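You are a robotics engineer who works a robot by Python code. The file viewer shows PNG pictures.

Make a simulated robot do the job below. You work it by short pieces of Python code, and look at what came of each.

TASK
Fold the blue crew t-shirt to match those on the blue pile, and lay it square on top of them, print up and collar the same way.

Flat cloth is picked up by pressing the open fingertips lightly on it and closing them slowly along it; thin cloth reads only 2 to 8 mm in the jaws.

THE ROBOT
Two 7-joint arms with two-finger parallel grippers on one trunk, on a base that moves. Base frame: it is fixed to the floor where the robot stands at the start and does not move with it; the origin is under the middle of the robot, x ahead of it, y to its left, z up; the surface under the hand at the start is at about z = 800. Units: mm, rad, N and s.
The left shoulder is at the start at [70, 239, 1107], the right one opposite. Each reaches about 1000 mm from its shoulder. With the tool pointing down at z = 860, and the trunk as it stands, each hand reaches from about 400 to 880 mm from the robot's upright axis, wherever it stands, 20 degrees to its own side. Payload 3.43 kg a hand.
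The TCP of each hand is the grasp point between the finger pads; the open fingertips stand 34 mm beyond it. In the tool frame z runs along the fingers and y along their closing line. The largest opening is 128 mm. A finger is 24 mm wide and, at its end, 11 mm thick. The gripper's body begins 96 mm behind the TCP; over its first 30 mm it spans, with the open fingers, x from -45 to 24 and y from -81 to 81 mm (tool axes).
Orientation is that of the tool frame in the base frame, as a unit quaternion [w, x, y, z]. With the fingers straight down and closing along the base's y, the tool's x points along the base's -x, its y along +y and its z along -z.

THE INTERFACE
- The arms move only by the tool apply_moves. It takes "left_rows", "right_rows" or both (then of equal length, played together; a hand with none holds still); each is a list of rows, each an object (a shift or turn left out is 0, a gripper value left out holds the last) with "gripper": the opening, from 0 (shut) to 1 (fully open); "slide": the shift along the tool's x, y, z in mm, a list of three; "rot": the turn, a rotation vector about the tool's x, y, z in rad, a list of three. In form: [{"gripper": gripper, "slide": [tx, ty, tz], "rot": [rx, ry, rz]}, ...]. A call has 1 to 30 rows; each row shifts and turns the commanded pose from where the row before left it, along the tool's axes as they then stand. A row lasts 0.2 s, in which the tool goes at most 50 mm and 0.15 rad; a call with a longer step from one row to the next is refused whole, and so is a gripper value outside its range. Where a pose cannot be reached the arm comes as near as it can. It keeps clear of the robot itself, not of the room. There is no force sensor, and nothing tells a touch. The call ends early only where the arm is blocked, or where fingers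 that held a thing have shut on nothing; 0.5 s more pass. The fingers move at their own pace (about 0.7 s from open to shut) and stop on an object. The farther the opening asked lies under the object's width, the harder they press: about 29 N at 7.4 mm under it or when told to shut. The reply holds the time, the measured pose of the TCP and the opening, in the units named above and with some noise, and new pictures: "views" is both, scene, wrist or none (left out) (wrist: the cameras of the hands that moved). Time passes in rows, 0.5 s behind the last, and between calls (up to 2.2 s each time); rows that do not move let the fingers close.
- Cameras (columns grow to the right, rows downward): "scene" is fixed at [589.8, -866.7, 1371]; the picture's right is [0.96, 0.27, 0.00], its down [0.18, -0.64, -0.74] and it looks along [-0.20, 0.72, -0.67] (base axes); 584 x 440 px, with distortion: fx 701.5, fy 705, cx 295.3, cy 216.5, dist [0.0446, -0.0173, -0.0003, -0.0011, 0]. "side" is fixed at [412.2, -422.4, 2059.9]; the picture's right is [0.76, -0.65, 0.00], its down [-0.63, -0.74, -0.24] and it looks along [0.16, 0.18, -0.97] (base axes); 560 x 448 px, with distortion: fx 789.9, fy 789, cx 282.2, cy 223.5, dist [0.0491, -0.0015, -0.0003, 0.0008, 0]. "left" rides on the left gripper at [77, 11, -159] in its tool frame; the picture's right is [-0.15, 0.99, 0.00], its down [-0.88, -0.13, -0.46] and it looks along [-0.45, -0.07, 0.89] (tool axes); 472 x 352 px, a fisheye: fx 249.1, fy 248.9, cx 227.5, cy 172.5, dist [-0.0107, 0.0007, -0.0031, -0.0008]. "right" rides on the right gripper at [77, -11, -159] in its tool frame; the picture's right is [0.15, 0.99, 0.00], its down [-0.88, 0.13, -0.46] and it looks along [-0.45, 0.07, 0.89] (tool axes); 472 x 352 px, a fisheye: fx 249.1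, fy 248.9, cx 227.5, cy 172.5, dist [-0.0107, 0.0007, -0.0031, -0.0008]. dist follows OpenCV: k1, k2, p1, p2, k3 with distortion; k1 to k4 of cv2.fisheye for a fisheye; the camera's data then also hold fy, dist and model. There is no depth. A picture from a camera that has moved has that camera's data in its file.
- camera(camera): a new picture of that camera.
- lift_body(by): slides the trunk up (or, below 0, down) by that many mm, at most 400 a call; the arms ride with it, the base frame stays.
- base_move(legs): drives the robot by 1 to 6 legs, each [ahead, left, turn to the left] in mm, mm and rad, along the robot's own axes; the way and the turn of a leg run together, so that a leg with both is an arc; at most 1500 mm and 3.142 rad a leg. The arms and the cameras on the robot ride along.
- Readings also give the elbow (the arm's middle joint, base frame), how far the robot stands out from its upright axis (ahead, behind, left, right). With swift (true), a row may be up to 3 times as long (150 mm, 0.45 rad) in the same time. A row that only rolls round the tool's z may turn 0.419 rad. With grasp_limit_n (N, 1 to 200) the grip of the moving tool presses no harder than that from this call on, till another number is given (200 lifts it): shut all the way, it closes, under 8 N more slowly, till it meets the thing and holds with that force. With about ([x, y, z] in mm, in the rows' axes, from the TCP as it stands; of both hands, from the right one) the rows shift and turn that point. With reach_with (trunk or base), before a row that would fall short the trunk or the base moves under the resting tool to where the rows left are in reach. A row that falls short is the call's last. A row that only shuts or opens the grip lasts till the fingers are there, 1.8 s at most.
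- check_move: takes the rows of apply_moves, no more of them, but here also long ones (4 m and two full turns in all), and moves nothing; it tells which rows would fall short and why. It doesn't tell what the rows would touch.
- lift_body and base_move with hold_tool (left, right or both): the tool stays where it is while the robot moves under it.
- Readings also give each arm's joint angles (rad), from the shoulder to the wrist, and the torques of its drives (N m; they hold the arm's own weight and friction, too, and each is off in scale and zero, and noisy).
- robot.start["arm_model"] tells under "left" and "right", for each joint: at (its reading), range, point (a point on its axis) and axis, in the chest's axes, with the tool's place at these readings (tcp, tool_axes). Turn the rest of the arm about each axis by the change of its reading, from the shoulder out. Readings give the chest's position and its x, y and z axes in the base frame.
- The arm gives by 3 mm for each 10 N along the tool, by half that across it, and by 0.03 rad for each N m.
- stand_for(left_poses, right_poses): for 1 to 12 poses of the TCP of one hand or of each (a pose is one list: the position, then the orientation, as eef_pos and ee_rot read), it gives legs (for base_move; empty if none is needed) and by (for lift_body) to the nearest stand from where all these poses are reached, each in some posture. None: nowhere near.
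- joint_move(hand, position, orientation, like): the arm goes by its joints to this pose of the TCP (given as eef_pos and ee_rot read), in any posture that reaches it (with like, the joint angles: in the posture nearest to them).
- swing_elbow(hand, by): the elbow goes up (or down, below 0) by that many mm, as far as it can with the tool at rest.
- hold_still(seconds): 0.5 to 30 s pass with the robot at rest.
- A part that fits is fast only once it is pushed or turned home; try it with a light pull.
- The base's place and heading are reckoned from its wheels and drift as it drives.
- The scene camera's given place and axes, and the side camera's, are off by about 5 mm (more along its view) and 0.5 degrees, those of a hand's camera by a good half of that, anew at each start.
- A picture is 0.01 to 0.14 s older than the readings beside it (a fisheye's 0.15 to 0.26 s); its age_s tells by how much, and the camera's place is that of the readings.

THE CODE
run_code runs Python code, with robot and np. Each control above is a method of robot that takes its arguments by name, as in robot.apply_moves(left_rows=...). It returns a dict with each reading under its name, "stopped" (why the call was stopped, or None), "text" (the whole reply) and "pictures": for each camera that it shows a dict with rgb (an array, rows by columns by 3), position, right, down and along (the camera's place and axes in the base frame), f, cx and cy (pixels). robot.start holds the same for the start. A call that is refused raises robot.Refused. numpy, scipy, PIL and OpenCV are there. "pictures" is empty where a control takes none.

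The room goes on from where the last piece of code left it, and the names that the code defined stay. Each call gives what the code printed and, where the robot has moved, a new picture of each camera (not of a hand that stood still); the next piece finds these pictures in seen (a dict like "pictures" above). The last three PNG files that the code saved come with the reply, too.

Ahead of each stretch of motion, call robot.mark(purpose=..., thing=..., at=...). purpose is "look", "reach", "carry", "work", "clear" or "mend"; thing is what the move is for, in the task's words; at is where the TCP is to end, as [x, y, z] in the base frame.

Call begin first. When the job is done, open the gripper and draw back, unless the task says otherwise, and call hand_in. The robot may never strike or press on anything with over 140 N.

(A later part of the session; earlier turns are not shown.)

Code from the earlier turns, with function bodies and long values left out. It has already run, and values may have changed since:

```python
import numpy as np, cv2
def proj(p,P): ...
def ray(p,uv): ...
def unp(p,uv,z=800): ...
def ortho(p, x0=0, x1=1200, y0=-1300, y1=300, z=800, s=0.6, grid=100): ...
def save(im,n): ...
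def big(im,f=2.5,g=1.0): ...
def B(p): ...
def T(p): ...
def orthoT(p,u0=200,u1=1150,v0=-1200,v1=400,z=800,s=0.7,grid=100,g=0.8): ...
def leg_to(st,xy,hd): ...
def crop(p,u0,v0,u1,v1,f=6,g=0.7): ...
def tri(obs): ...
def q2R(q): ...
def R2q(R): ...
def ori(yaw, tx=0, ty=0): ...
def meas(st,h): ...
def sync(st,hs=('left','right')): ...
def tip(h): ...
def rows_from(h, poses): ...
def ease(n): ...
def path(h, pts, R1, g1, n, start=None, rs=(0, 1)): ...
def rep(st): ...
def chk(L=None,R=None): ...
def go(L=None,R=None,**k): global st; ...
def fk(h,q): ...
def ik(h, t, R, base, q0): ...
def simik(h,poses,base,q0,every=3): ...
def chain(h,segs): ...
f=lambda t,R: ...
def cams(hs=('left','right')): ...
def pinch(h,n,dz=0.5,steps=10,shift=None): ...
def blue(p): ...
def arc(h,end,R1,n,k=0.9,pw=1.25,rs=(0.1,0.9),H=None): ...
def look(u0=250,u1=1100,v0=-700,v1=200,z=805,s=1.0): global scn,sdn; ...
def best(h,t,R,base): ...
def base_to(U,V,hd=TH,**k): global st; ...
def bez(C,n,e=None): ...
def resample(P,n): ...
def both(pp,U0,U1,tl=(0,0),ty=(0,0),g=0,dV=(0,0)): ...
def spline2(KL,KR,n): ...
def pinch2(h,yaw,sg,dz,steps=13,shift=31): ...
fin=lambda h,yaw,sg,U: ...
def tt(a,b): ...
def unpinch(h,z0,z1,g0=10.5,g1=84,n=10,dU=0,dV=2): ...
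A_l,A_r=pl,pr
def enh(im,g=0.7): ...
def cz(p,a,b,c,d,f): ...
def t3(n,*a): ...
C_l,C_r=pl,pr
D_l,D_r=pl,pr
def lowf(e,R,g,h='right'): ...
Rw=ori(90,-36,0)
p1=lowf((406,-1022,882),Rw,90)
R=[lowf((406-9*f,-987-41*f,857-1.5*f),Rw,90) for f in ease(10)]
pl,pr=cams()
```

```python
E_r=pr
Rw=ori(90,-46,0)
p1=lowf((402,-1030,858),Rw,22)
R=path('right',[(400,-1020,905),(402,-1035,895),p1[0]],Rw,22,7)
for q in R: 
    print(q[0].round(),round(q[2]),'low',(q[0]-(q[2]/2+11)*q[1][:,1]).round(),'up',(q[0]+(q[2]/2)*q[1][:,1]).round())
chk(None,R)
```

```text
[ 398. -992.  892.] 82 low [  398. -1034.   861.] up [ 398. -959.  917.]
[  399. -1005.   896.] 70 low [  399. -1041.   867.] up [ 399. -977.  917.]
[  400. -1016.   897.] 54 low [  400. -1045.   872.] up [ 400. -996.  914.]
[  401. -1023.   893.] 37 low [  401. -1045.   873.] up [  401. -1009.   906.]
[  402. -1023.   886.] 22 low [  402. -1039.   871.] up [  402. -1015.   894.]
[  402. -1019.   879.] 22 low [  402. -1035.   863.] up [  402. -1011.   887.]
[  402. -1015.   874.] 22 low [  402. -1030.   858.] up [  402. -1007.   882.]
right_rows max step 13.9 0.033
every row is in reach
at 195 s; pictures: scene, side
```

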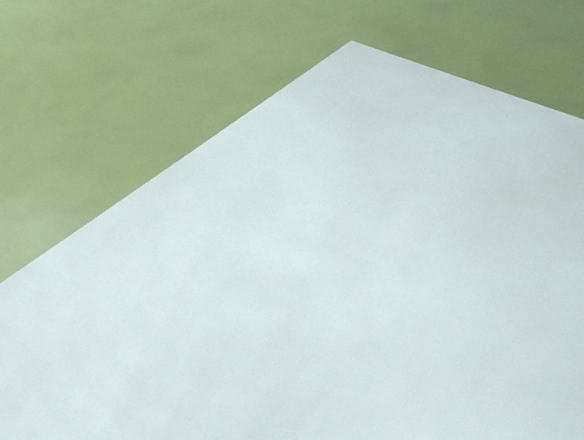

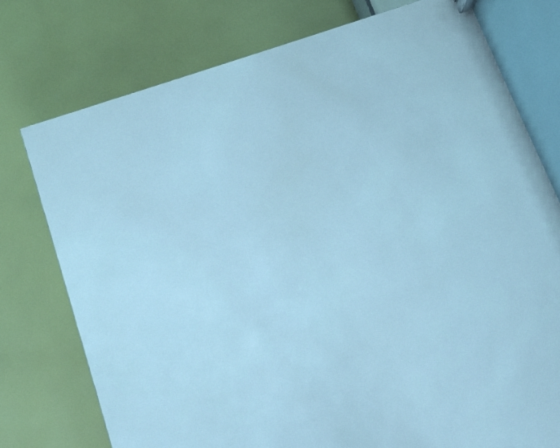

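```python
robot.mark(purpose='mend',thing='blue crew t-shirt',at=B(R[-1][0]-34*Rw[:,2]).tolist())
go(None,R)
pr=cams(('right',))[0]
save(np.hstack([cz(pr,200,95,300,225,8),cz(E_r,160,100,260,230,8)]),'o1')
print(T(pr['position']).round(),T(E_r['position']).round())
```

```text
left tip [ 589.2 -704.6  990. ] err [-0.8  0.4  0. ] rot err [ 0.2 -0.3  0. ] gap 126.0 q [1.644, 0.688, -1.749, 1.772, -1.503, 1.454, 1.086] tau [36.24, -1.3, 11.28, 0.18, 0.09, 0.02, 0.27] elbow [ 415. -424. 1308.]
right tip [  402.4 -1014.9   874. ] err [ 0.4 -0.2  0.1] rot err [-0.3 -0.1 -0. ] gap 21.6 q [0.75, 1.018, -1.255, 2.192, -1.684, 0.792, -2.231] tau [13.15, 10.5, 6.39, 3.29, 0.41, -0.56, 0.12] elbow [  227. -1496.  1111.]
t 197.3 stopped None chest [  -8. -905. 1287.]
[  325. -1161.  1000.] [  320. -1104.  1038.]
at 197 s; pictures: scene, right, side, o1.png
```

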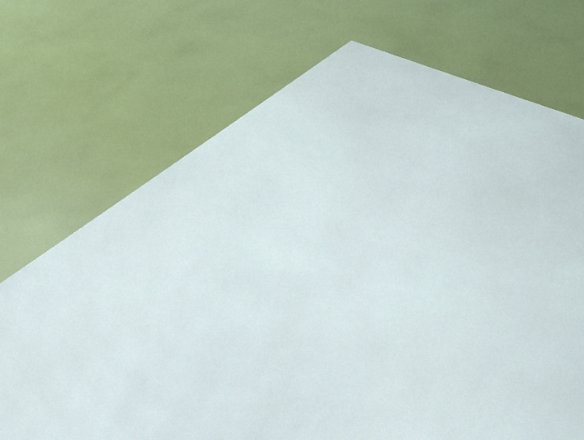

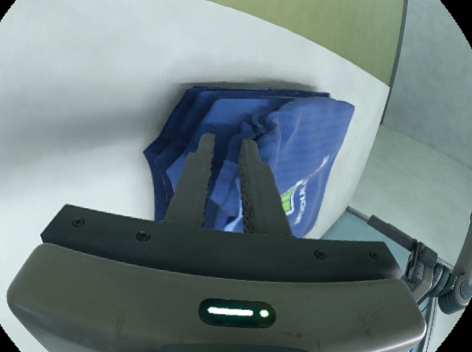

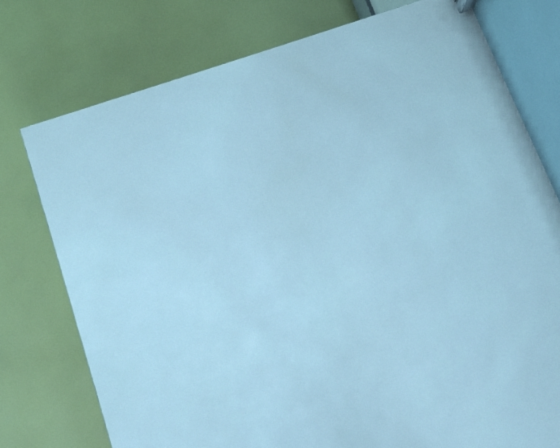

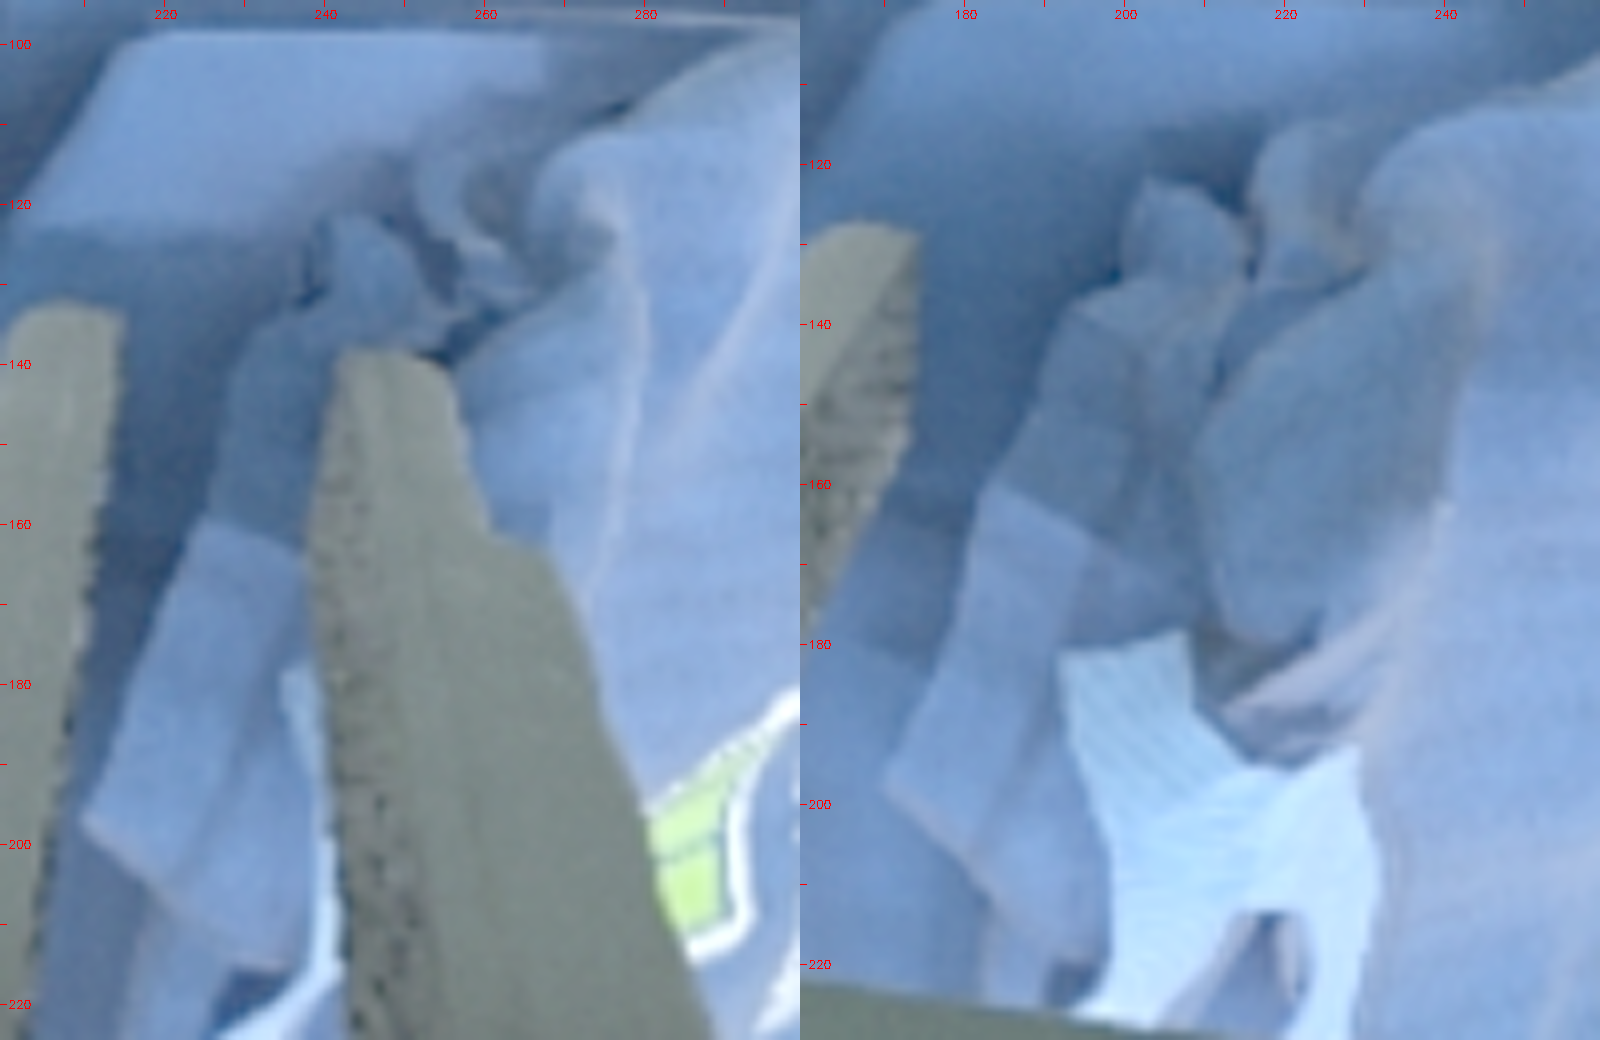

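```python
F_r=pr
t3('corner',(pr,(241,121.5)),(E_r,(203,121.5)))
t3('band start',(pr,(231,135)),(E_r,(193,137)))
t3('band mid',(pr,(225,159)),(E_r,(183.5,160)))
t3('flap tip',(pr,(210,197)),(E_r,(170,198)))
t3('flap notch',(pr,(229,215)),(E_r,(191,220)))
t3('collar tip',(pr,(235,179)),(E_r,(192,181)))
t3('ridge edge',(pr,(252,115)),(E_r,(218,117)))
t3('top edge',(pr,(270,112)),(E_r,(237,115)))
t3('pile corner',(pr,(217,99)),(E_r,(176,100)))
```

```text
corner [ 380. -994.  866.] [1.1 1.1]
band start [  394. -1000.   863.] [0.2 0.2]
band mid [  411. -1012.   870.] [0.8 0.8]
flap tip [  448. -1023.   869.] [0.5 0.5]
flap notch [  469. -1006.   882.] [0.2 0.2]
collar tip [  426. -1009.   883.] [0.9 0.9]
ridge edge [ 376. -979.  866.] [0.1 0.2]
top edge [ 371. -967.  877.] [0.3 0.3]
pile corner [  363. -1015.   854.] [0.1 0.1]
at 197 s; pictures: none, as the robot has not moved
```

```python
R=[lowf(e,Rw,g) for e,g in (((405,-1024,856.5),18),((408,-1016,855.5),18),((408,-1008,855.5),18),((408,-1003,855.5),18),((408,-1002,855.5),18))]
R+=[lowf((408,-1002,856),Rw,g) for g in (13,8)]
t_=lowf((408,-1002,856.5),Rw,4)[0]
R+=[(t_,Rw,0),(t_,Rw,0)]
robot.mark(purpose='mend',thing='blue crew t-shirt',at=B(R[-1][0]-34*Rw[:,2]).tolist())
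go(None,R)
pr=cams(('right',))[0]
save(cz(pr,170,85,310,235,7),'o1')
```

```text
left tip [ 589.3 -704.1  989.9] err [-0.7  0.9 -0.1] rot err [ 0.1 -0.3  0. ] gap 126.0 q [1.644, 0.688, -1.749, 1.772, -1.503, 1.454, 1.086] tau [35.37, -1.6, 11.54, 0.41, 0.16, -0.04, 0.28] elbow [ 415. -423. 1308.]
right tip [ 408.4 -991.7  866.5] err [0.4 1.3 0.7] rot err [ 0.1 -0.2  0. ] gap 1.7 q [0.745, 0.956, -1.26, 2.171, -1.738, 0.798, -2.185] tau [12.64, 11.62, 6.35, 3.18, 0.21, -0.37, 0.07] elbow [  241. -1480.  1095.]
t 199.2 stopped None chest [  -8. -905. 1287.]
at 199 s; pictures: scene, right, side, o1.png
```

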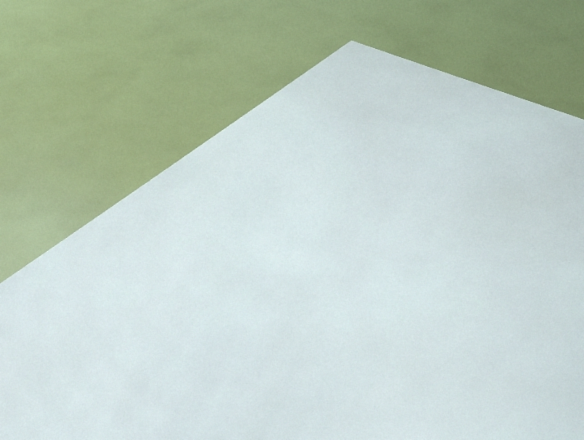

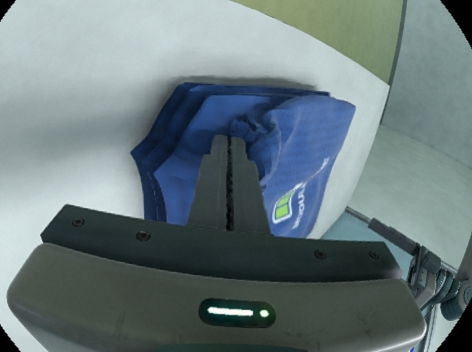

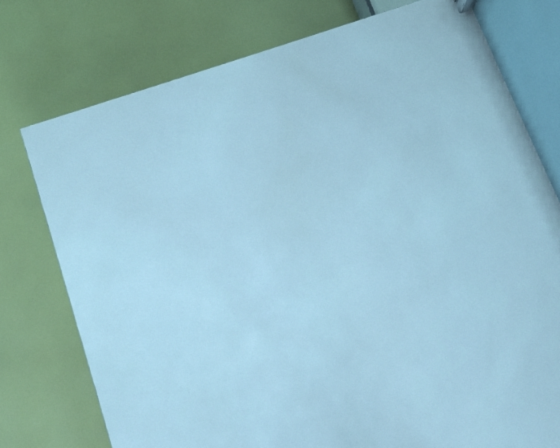

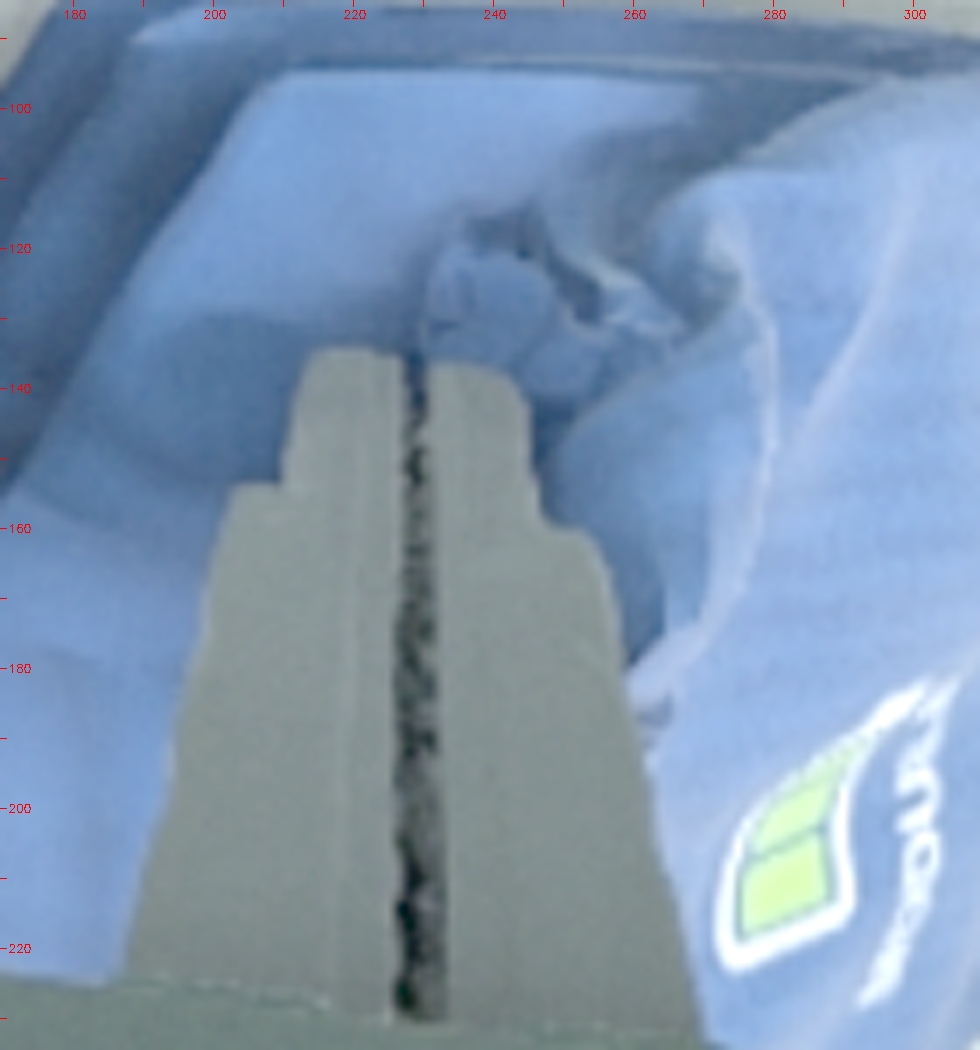

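```python
t0=tip('right')
R=path('right',[t0+np.array([-3,-15,4]),t0+np.array([-10,-38,2])],Rw,0,8)
robot.mark(purpose='mend',thing='blue crew t-shirt',at=B(R[-1][0]-34*Rw[:,2]).tolist())
go(None,R)
pl,pr=cams()
save(cz(pr,170,85,340,235,6),'o1')
save(np.hstack([orthoT(pl,u0=300,u1=700,v0=-1100,v1=-600,z=z,s=1.5,grid=50) for z in (850,880)]),'o2')
```

```text
left tip [ 589.3 -704.6  989.9] err [-0.7  0.4 -0.1] rot err [ 0.2 -0.2  0. ] gap 126.0 q [1.644, 0.688, -1.749, 1.772, -1.503, 1.454, 1.086] tau [36.81, -1.9, 11.62, 0.33, 0.04, 0.08, 0.33] elbow [ 415. -424. 1308.]
right tip [  399.4 -1030.9   867.5] err [ 1.4  0.  -0.4] rot err [ 0.  -0.2  0. ] gap 1.7 q [0.721, 1.054, -1.244, 2.18, -1.642, 0.773, -2.306] tau [12.04, 13.03, 6.49, 4.06, 0.32, -0.41, 0.18] elbow [  214. -1504.  1115.]
t 202.0 stopped None chest [  -8. -905. 1287.]
at 202 s; pictures: scene, right, side, o1.png, o2.png
```

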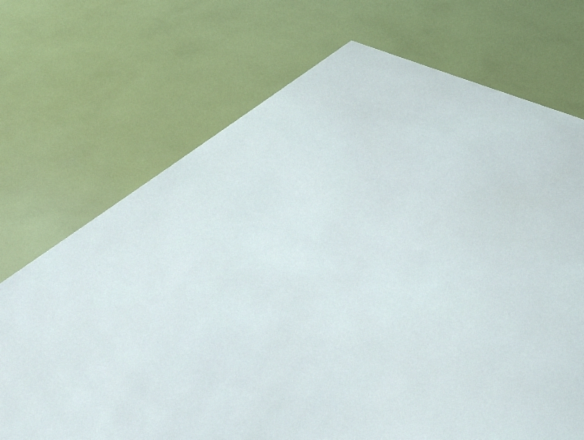

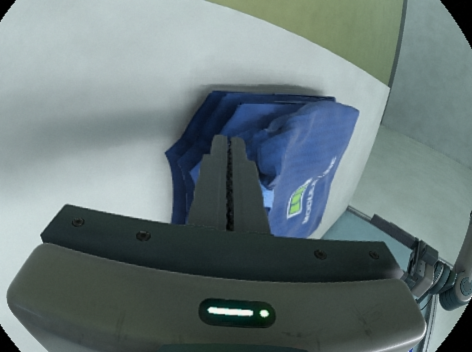

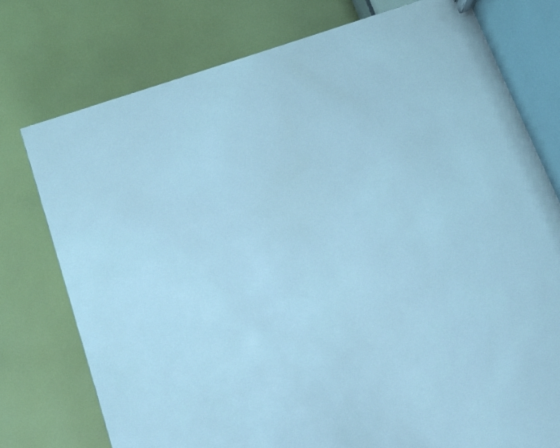

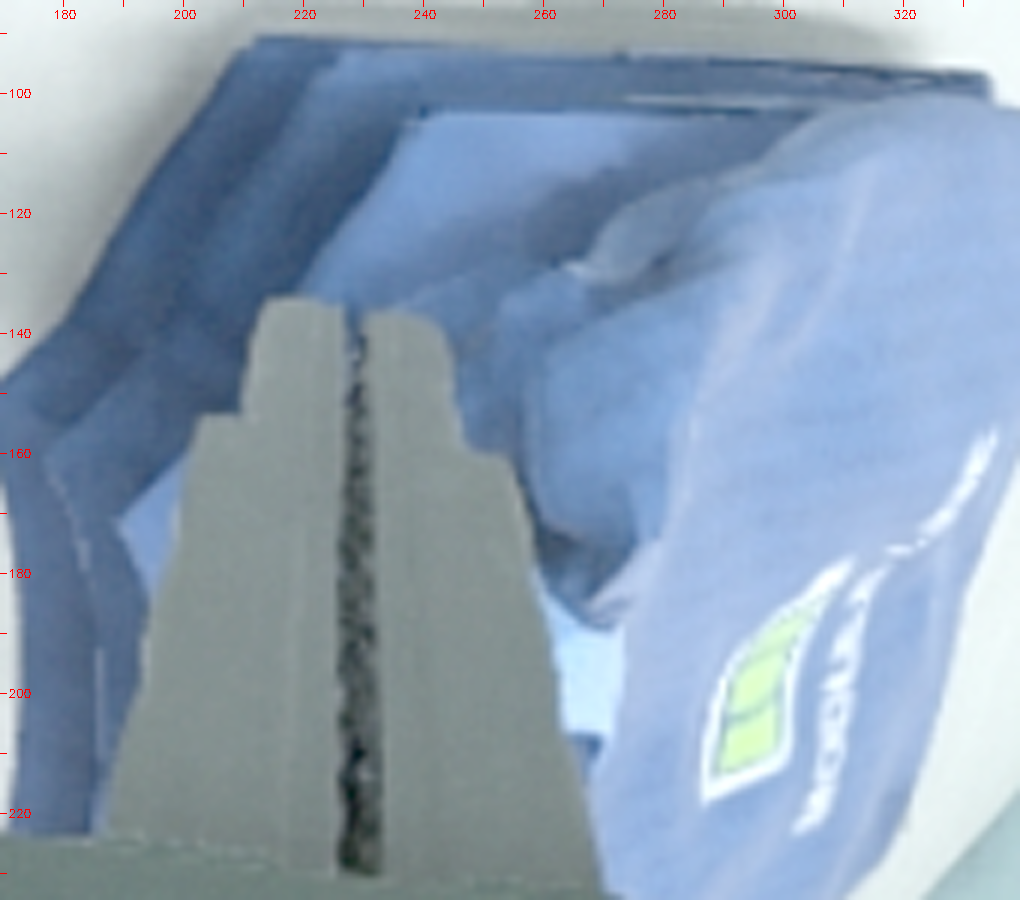

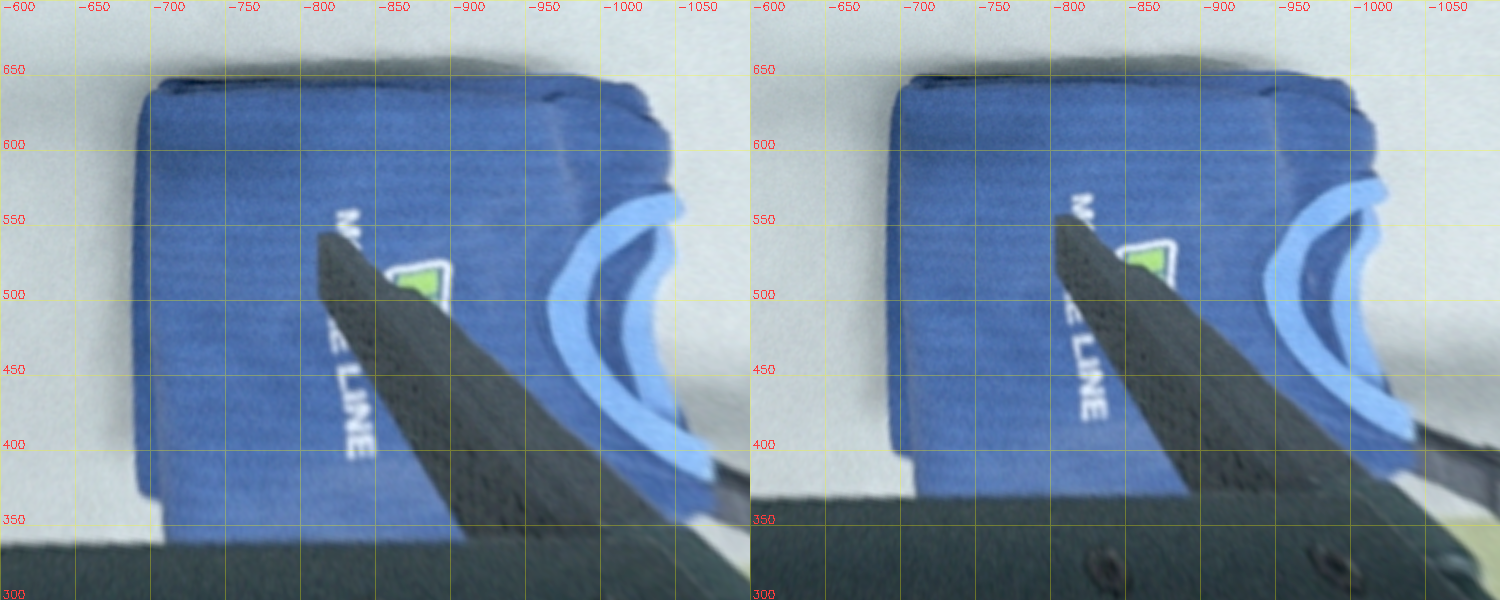

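```python
G_l,G_r=pl,pr
for n,P in (('top corner',(363,-1015,854)),('top peak',(427,-1053,842)),('bot peak',(425,-1055,800))):
    print(n,[proj(p,B(np.array(P,float))).round(1) for p in (D_r,F_r,G_r)])
for uv in ((300,110),(280,118),(266,130),(255,133),(240,135)):
    print(uv,[T(unp(pr,uv,z))[0].round() for z in (860,870,880)])
save(np.hstack([orthoT(p,u0=330,u1=530,v0=-1100,v1=-850,z=854,s=2.4,grid=25,g=0.6) for p in (D_r,F_r,G_r)]),'o1')
save(np.hstack([orthoT(p,u0=330,u1=680,v0=-800,v1=-650,z=850,s=3,grid=25,g=0.6) for p in (D_l,G_l)]),'o2')
print(T(D_l['position']),T(G_l['position']))
```

```text
top corner [array([260.4,  91.2]), array([217. ,  99.1]), array([234.6, 103.8])]
top peak [array([213.4, 149.9]), array([166.2, 171.6]), array([184.6, 173.5])]
bot peak [array([191.3, 133. ]), array([141.6, 152.6]), array([158.1, 154.6])]
(300, 110) [array([ 372., -899.,  860.]), array([ 368., -920.,  870.]), array([ 364., -941.,  880.])]
(280, 118) [array([ 379., -943.,  860.]), array([ 375., -961.,  870.]), array([ 371., -978.,  880.])]
(266, 130) [array([ 391., -966.,  860.]), array([ 386., -982.,  870.]), array([ 381., -998.,  880.])]
(255, 133) [array([ 392., -985.,  860.]), array([ 387., -999.,  870.]), array([  381., -1014.,   880.])]
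(240, 135) [array([  391., -1008.,   860.]), array([  386., -1020.,   870.]), array([  381., -1033.,   880.])]
[ 675.81137303 -717.37922891 1179.2       ] [ 675.61038719 -717.1350882  1179.3       ]
at 202 s; pictures: o1.png, o2.png
```

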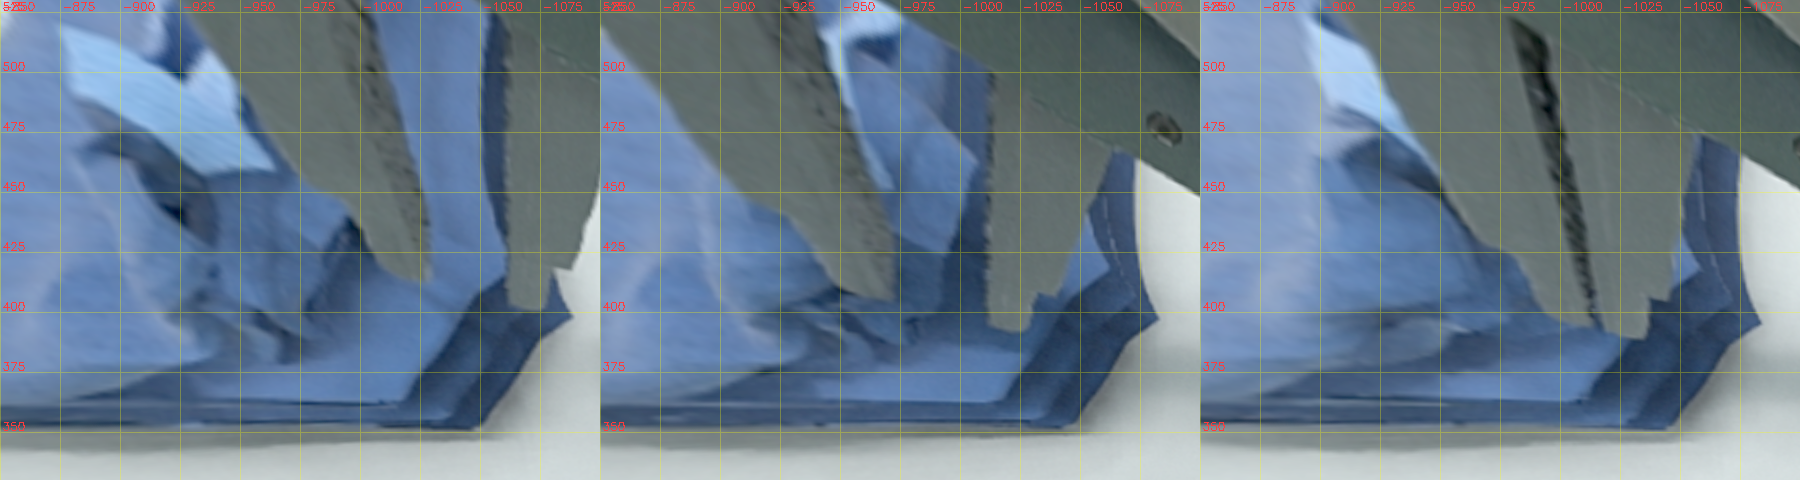

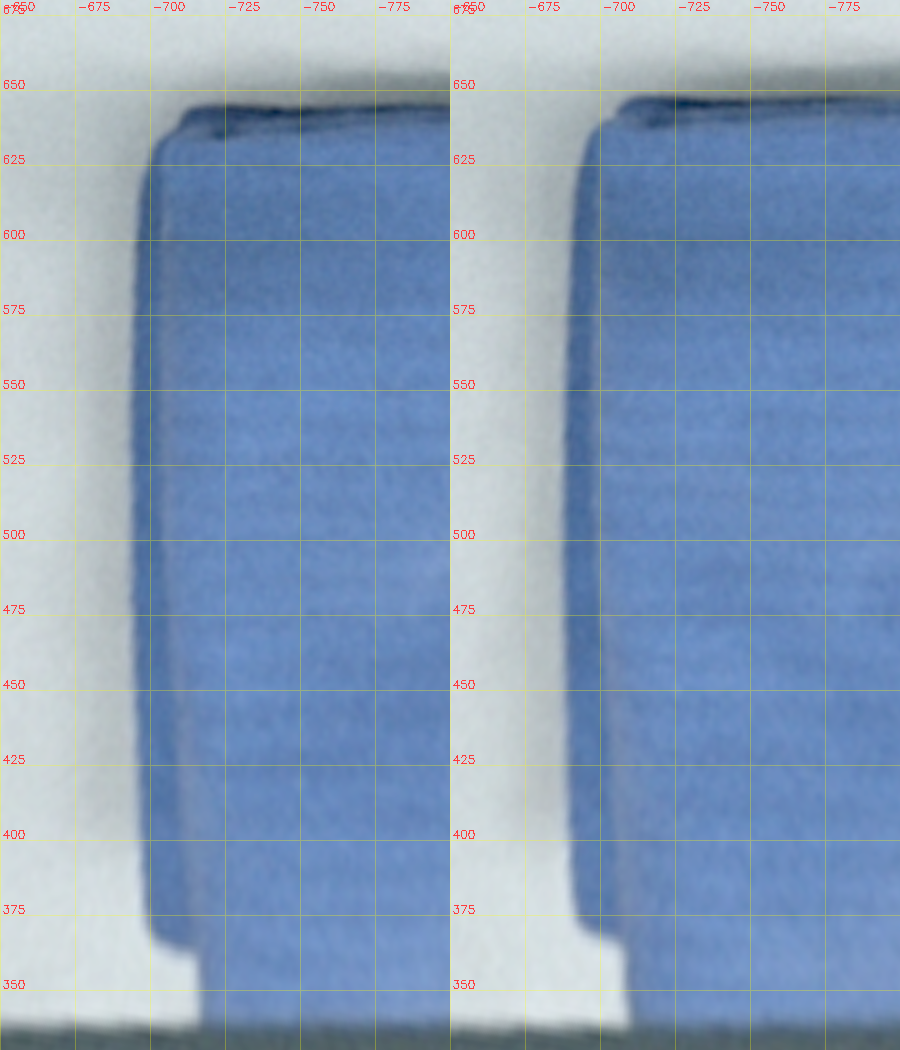

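```python
t0=tip('right')
R=path('right',[t0+np.array([-7,-4,0]),t0+np.array([-14,-5,-1])],Rw,0,5)
e0=R[-1][0]-13*Rw[:,1]
R+=[lowf(e0+np.array([0,0,-2]),Rw,16),lowf(e0+np.array([0,-2,-3]),Rw,24)]
R2=ori(90,-34,0)
R+=path('right',[R[-1][0]+np.array([0,-45,0]),(405,-1062,915)],R2,80,8,start=R[-1],rs=(0.3,1))
for q in R[5:]: print(q[0].round(),round(q[2]),'low',(q[0]-(q[2]/2+11)*q[1][:,1]).round(),'up',(q[0]+(q[2]/2)*q[1][:,1]).round())
robot.mark(purpose='mend',thing='blue crew t-shirt',at=B(R[-1][0]-34*R2[:,2]).tolist())
go(None,R)
pl,pr=cams()
save(cz(pr,170,70,340,245,6),'o1')
save(np.hstack([orthoT(p,u0=300,u1=700,v0=-1100,v1=-600,z=870,s=1.5,grid=50) for p in (pl,pr)]),'o2')
```

```text
[  384. -1032.   869.] 16 low [  384. -1045.   856.] up [  384. -1026.   875.]
[  384. -1031.   871.] 24 low [  384. -1047.   854.] up [  384. -1023.   880.]
[  384. -1037.   871.] 29 low [  384. -1055.   853.] up [  384. -1027.   882.]
[  385. -1046.   873.] 38 low [  385. -1067.   851.] up [  385. -1033.   886.]
[  386. -1055.   876.] 49 low [  386. -1079.   851.] up [  386. -1038.   893.]
[  389. -1061.   882.] 60 low [  389. -1092.   854.] up [  389. -1039.   902.]
[  393. -1065.   890.] 72 low [  393. -1101.   860.] up [  393. -1037.   913.]
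[  398. -1065.   900.] 80 low [  398. -1106.   869.] up [  398. -1033.   924.]
[  402. -1064.   909.] 80 low [  402. -1105.   880.] up [  402. -1031.   932.]
[  405. -1062.   915.] 80 low [  405. -1104.   886.] up [  405. -1029.   937.]
left tip [ 589.4 -704.5  989.8] err [-0.6  0.5 -0.2] rot err [ 0.2 -0.2  0. ] gap 126.0 q [1.644, 0.688, -1.749, 1.772, -1.503, 1.454, 1.087] tau [37.25, -1.33, 10.76, 0.19, 0.23, -0.09, 0.17] elbow [ 415. -424. 1308.]
right tip [  406.3 -1062.5   915.2] err [ 1.3 -0.5  0.2] rot err [-0.1  0.1 -0.2] gap 80.1 q [0.885, 1.065, -1.211, 2.292, -1.714, 1.052, -2.058] tau [13.56, 9.96, 6.9, 2.19, 0.41, -0.53, 0.14] elbow [  237. -1507.  1148.]
t 205.6 stopped None chest [  -8. -905. 1287.]
at 206 s; pictures: scene, right, side, o1.png, o2.png
```

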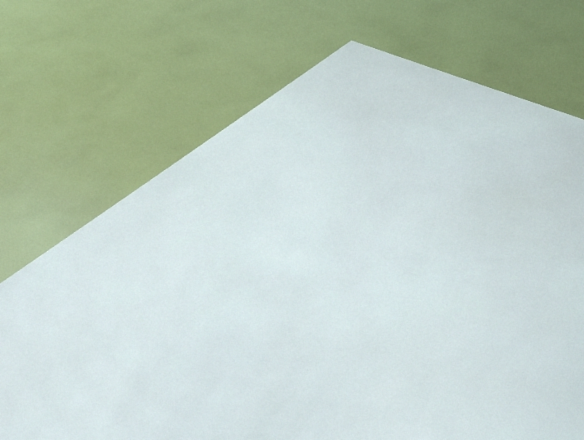

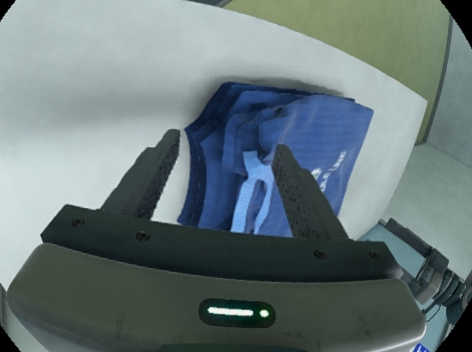

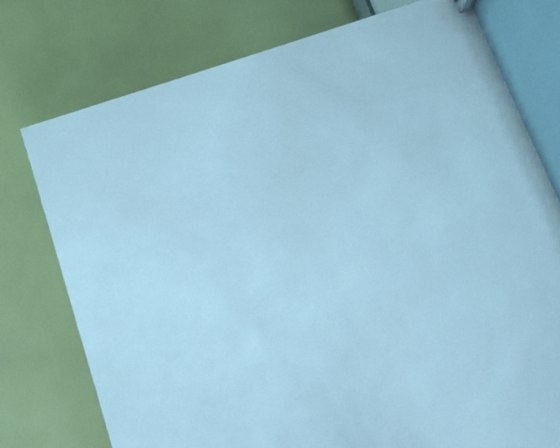

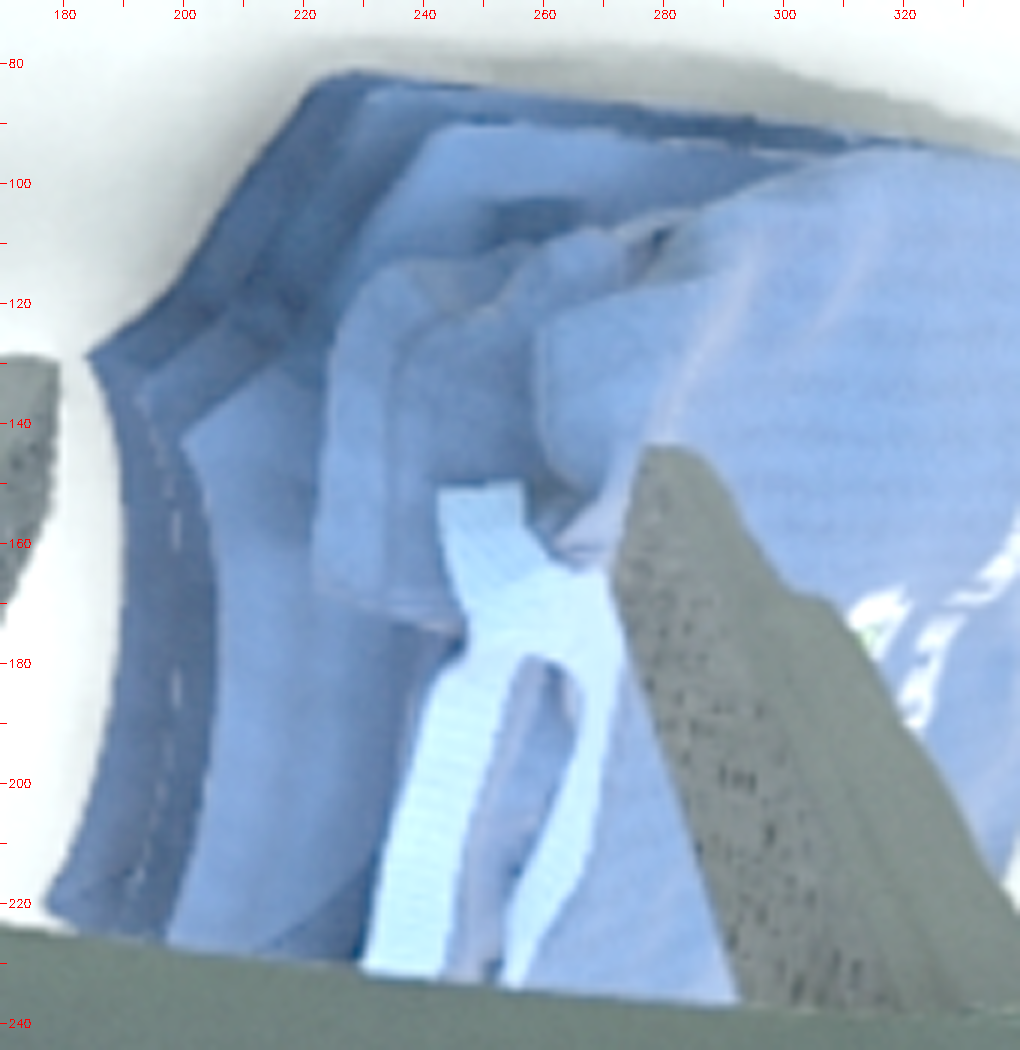

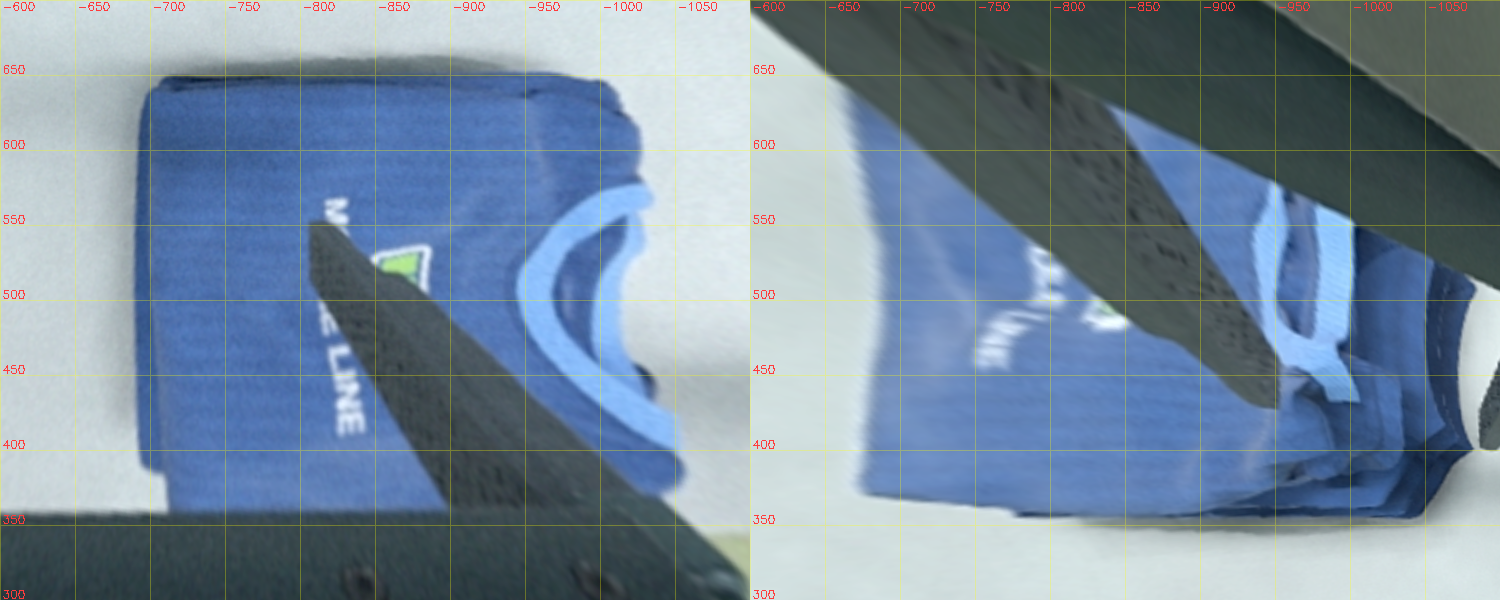

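```python
H_l,H_r=pl,pr
save(np.hstack([cz(pl,370,50,450,225,6),cz(pr,200,85,300,260,6)]),'o1')
print(T(pl['position']).round(),T(pr['position']).round())
```

```text
[ 676. -717. 1179.] [  329. -1179.  1069.]
at 206 s; pictures: o1.png
```

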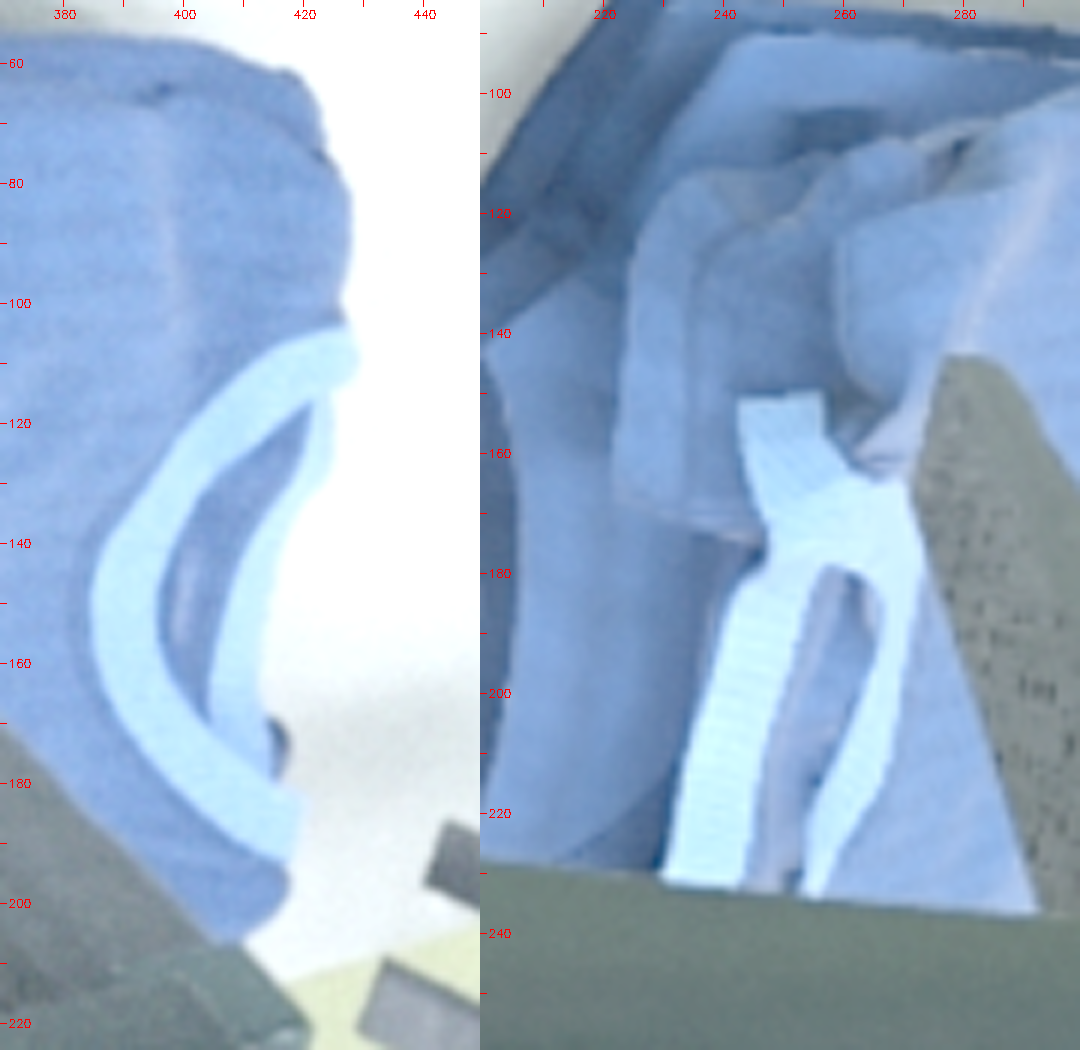

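```python
t3('inner near corner',(pl,(404.5,171)),(pr,(257,179)))
t3('outer near crest',(pl,(416,193)),(pr,(263,164)))
t3('flap tip',(pl,(416,170)),(pr,(222.5,166)))
t3('E end',(pl,(322,209)),(pr,(341,152)))
t3('front mid',(pl,(385,153)),(pr,(269,205)))
t3('front inner',(pl,(396,152)),(pr,(262,203)))
t3('back mid',(pl,(415,150)),(pr,(235,208)))
for uv in ((243,151),(256,150),(259,126),(260,145),(237,114),(224,135)):
    print(uv,[T(unp(pr,uv,z))[0].round() for z in (860,870,880,890,900)])
for uv in ((418,196),(410,207)):
    print(uv,[T(unp(pl,uv,z))[0].round() for z in (880,890,900,910)])
```

```text
inner near corner [ 466. -987.  883.] [0.1 0.4]
outer near crest [  432. -1007.   906.] [0.5 0.8]
flap tip [  451. -1030.   867.] [1.1 1.9]
E end [ 436. -827.  900.] [1.8 1.7]
front mid [ 510. -943.  880.] [4.9 5.6]
front inner [ 506. -963.  880.] [1.8 2.1]
back mid [  503. -1008.   879.] [1.3 1.8]
(243, 151) [array([ 437., -997.,  860.]), array([  432., -1006.,   870.]), array([  427., -1015.,   880.]), array([  422., -1023.,   890.]), array([  417., -1032.,   900.])]
(256, 150) [array([ 438., -976.,  860.]), array([ 433., -986.,  870.]), array([ 428., -996.,  880.]), array([  422., -1005.,   890.]), array([  417., -1015.,   900.])]
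(259, 126) [array([ 406., -979.,  860.]), array([ 403., -989.,  870.]), array([ 399., -998.,  880.]), array([  395., -1008.,   890.]), array([  392., -1018.,   900.])]
(260, 145) [array([ 432., -971.,  860.]), array([ 427., -981.,  870.]), array([ 422., -991.,  880.]), array([  417., -1001.,   890.]), array([  412., -1011.,   900.])]
(237, 114) [array([  391., -1015.,   860.]), array([  388., -1023.,   870.]), array([  385., -1031.,   880.]), array([  382., -1039.,   890.]), array([  379., -1046.,   900.])]
(224, 135) [array([  415., -1028.,   860.]), array([  411., -1035.,   870.]), array([  407., -1043.,   880.]), array([  403., -1050.,   890.]), array([  398., -1057.,   900.])]
(418, 196) [array([  401., -1044.,   880.]), array([  410., -1033.,   890.]), array([  419., -1022.,   900.]), array([  429., -1011.,   910.])]
(410, 207) [array([  377., -1030.,   880.]), array([  387., -1020.,   890.]), array([  397., -1009.,   900.]), array([ 407., -999.,  910.])]
at 206 s; pictures: none, as the robot has not moved
```

```python
t3('junction',(pl,(416,193)),(pr,(256,150)))
t3('tip',(pl,(419.5,183)),(pr,(243,151)))
t3('tip2',(pl,(419.5,183)),(pr,(249,172)))
t3('shoulder a',(pl,(417.5,197)),(pr,(260,145)))
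t3('shoulder b',(pl,(412,205)),(pr,(259,126)))
t3('shoulder b2',(pl,(412,205)),(pr,(280,118)))
def epi(pa,uv,pb,zs): return [(z,T(unp(pa,uv,z))[0].round(),proj(pb,unp(pa,uv,z)).round(1).ravel()) for z in zs]
for uv in ((243,151),(256,150),(260,145),(259,126)):
    print(uv)
    for r in epi(pr,uv,pl,(875,885,895,905)): print('   ',r)
save(np.hstack([cz(pl,390,160,435,215,14),cz(pr,230,110,290,185,11)[:770]]),'o1')
```

```text
junction [  422. -1015.   897.] [2.2 3.8]
tip [  430. -1026.   887.] [4.5 8. ]
tip2 [  445. -1017.   898.] [1.  1.6]
shoulder a [  415. -1017.   902.] [2.8 5.1]
shoulder b [  395. -1016.   896.] [1.5 2.8]
shoulder b2 [  392. -1006.   905.] [ 7.1 12.9]
(243, 151)
    (875, array([  430., -1010.,   875.]), array([407.5, 184.7]))
    (885, array([  424., -1019.,   885.]), array([413.1, 189.4]))
    (895, array([  419., -1028.,   895.]), array([418.6, 194. ]))
    (905, array([  414., -1036.,   905.]), array([424. , 198.6]))
(256, 150)
    (875, array([ 430., -991.,  875.]), array([399.8, 186. ]))
    (885, array([  425., -1001.,   885.]), array([405.9, 190.6]))
    (895, array([  420., -1010.,   895.]), array([412. , 195.3]))
    (905, array([  415., -1020.,   905.]), array([417.9, 199.9]))
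(260, 145)
    (875, array([ 424., -986.,  875.]), array([397.1, 189.1]))
    (885, array([ 420., -996.,  885.]), array([403.4, 193.6]))
    (895, array([  415., -1006.,   895.]), array([409.6, 198.1]))
    (905, array([  410., -1016.,   905.]), array([415.7, 202.6]))
(259, 126)
    (875, array([ 401., -994.,  875.]), array([397.5, 199. ]))
    (885, array([  397., -1003.,   885.]), array([403.4, 202.9]))
    (895, array([  393., -1013.,   895.]), array([409.4, 206.7]))
    (905, array([  390., -1022.,   905.]), array([415.2, 210.6]))
at 206 s; pictures: o1.png
```

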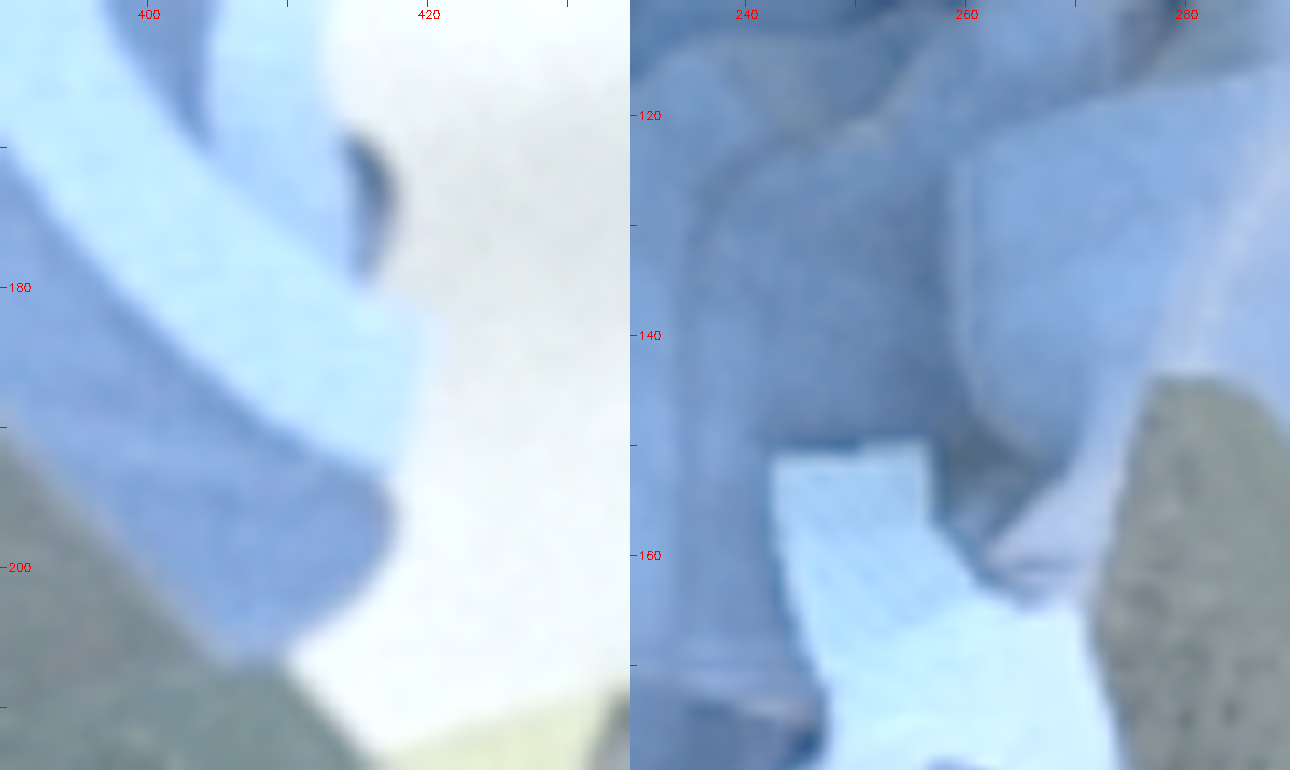

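```python
Rw=ori(90,-52,0)
R=path('right',[(450,-1090,905),(512,-1072,873)],Rw,26,9)
t=robot.check_move(right_rows=rows_from('right',R)[0])['text']; print(t)
if 'every row is in reach' in t:
    robot.mark(purpose='mend',thing='blue crew t-shirt',at=B(R[-1][0]-34*Rw[:,2]).tolist())
    go(None,R)
    pr=cams(('right',))[0]
    save(cz(pr,190,20,340,240,5),'o1'); print(T(pr['position']).round())
```

```text
every row is in reach
left tip [ 589.4 -704.7  989.8] err [-0.6  0.3 -0.2] rot err [ 0.2 -0.2  0. ] gap 126.0 q [1.646, 0.688, -1.749, 1.773, -1.503, 1.454, 1.087] tau [37.39, -0.9, 11.26, 1.28, 0.02, 0.09, 0.28] elbow [ 415. -423. 1308.]
right tip [  512.3 -1072.5   873. ] err [ 0.3 -0.5 -0. ] rot err [-0.2 -0.3  0.2] gap 26.3 q [0.745, 0.965, -1.094, 1.787, -1.23, 0.927, -2.756] tau [15.35, 12.71, 7.9, 3.6, 0.63, -0.4, 0.16] elbow [  241. -1483.  1101.]
t 207.8 stopped None chest [  -8. -905. 1287.]
[  435. -1231.   983.]
at 208 s; pictures: scene, right, side, o1.png
```

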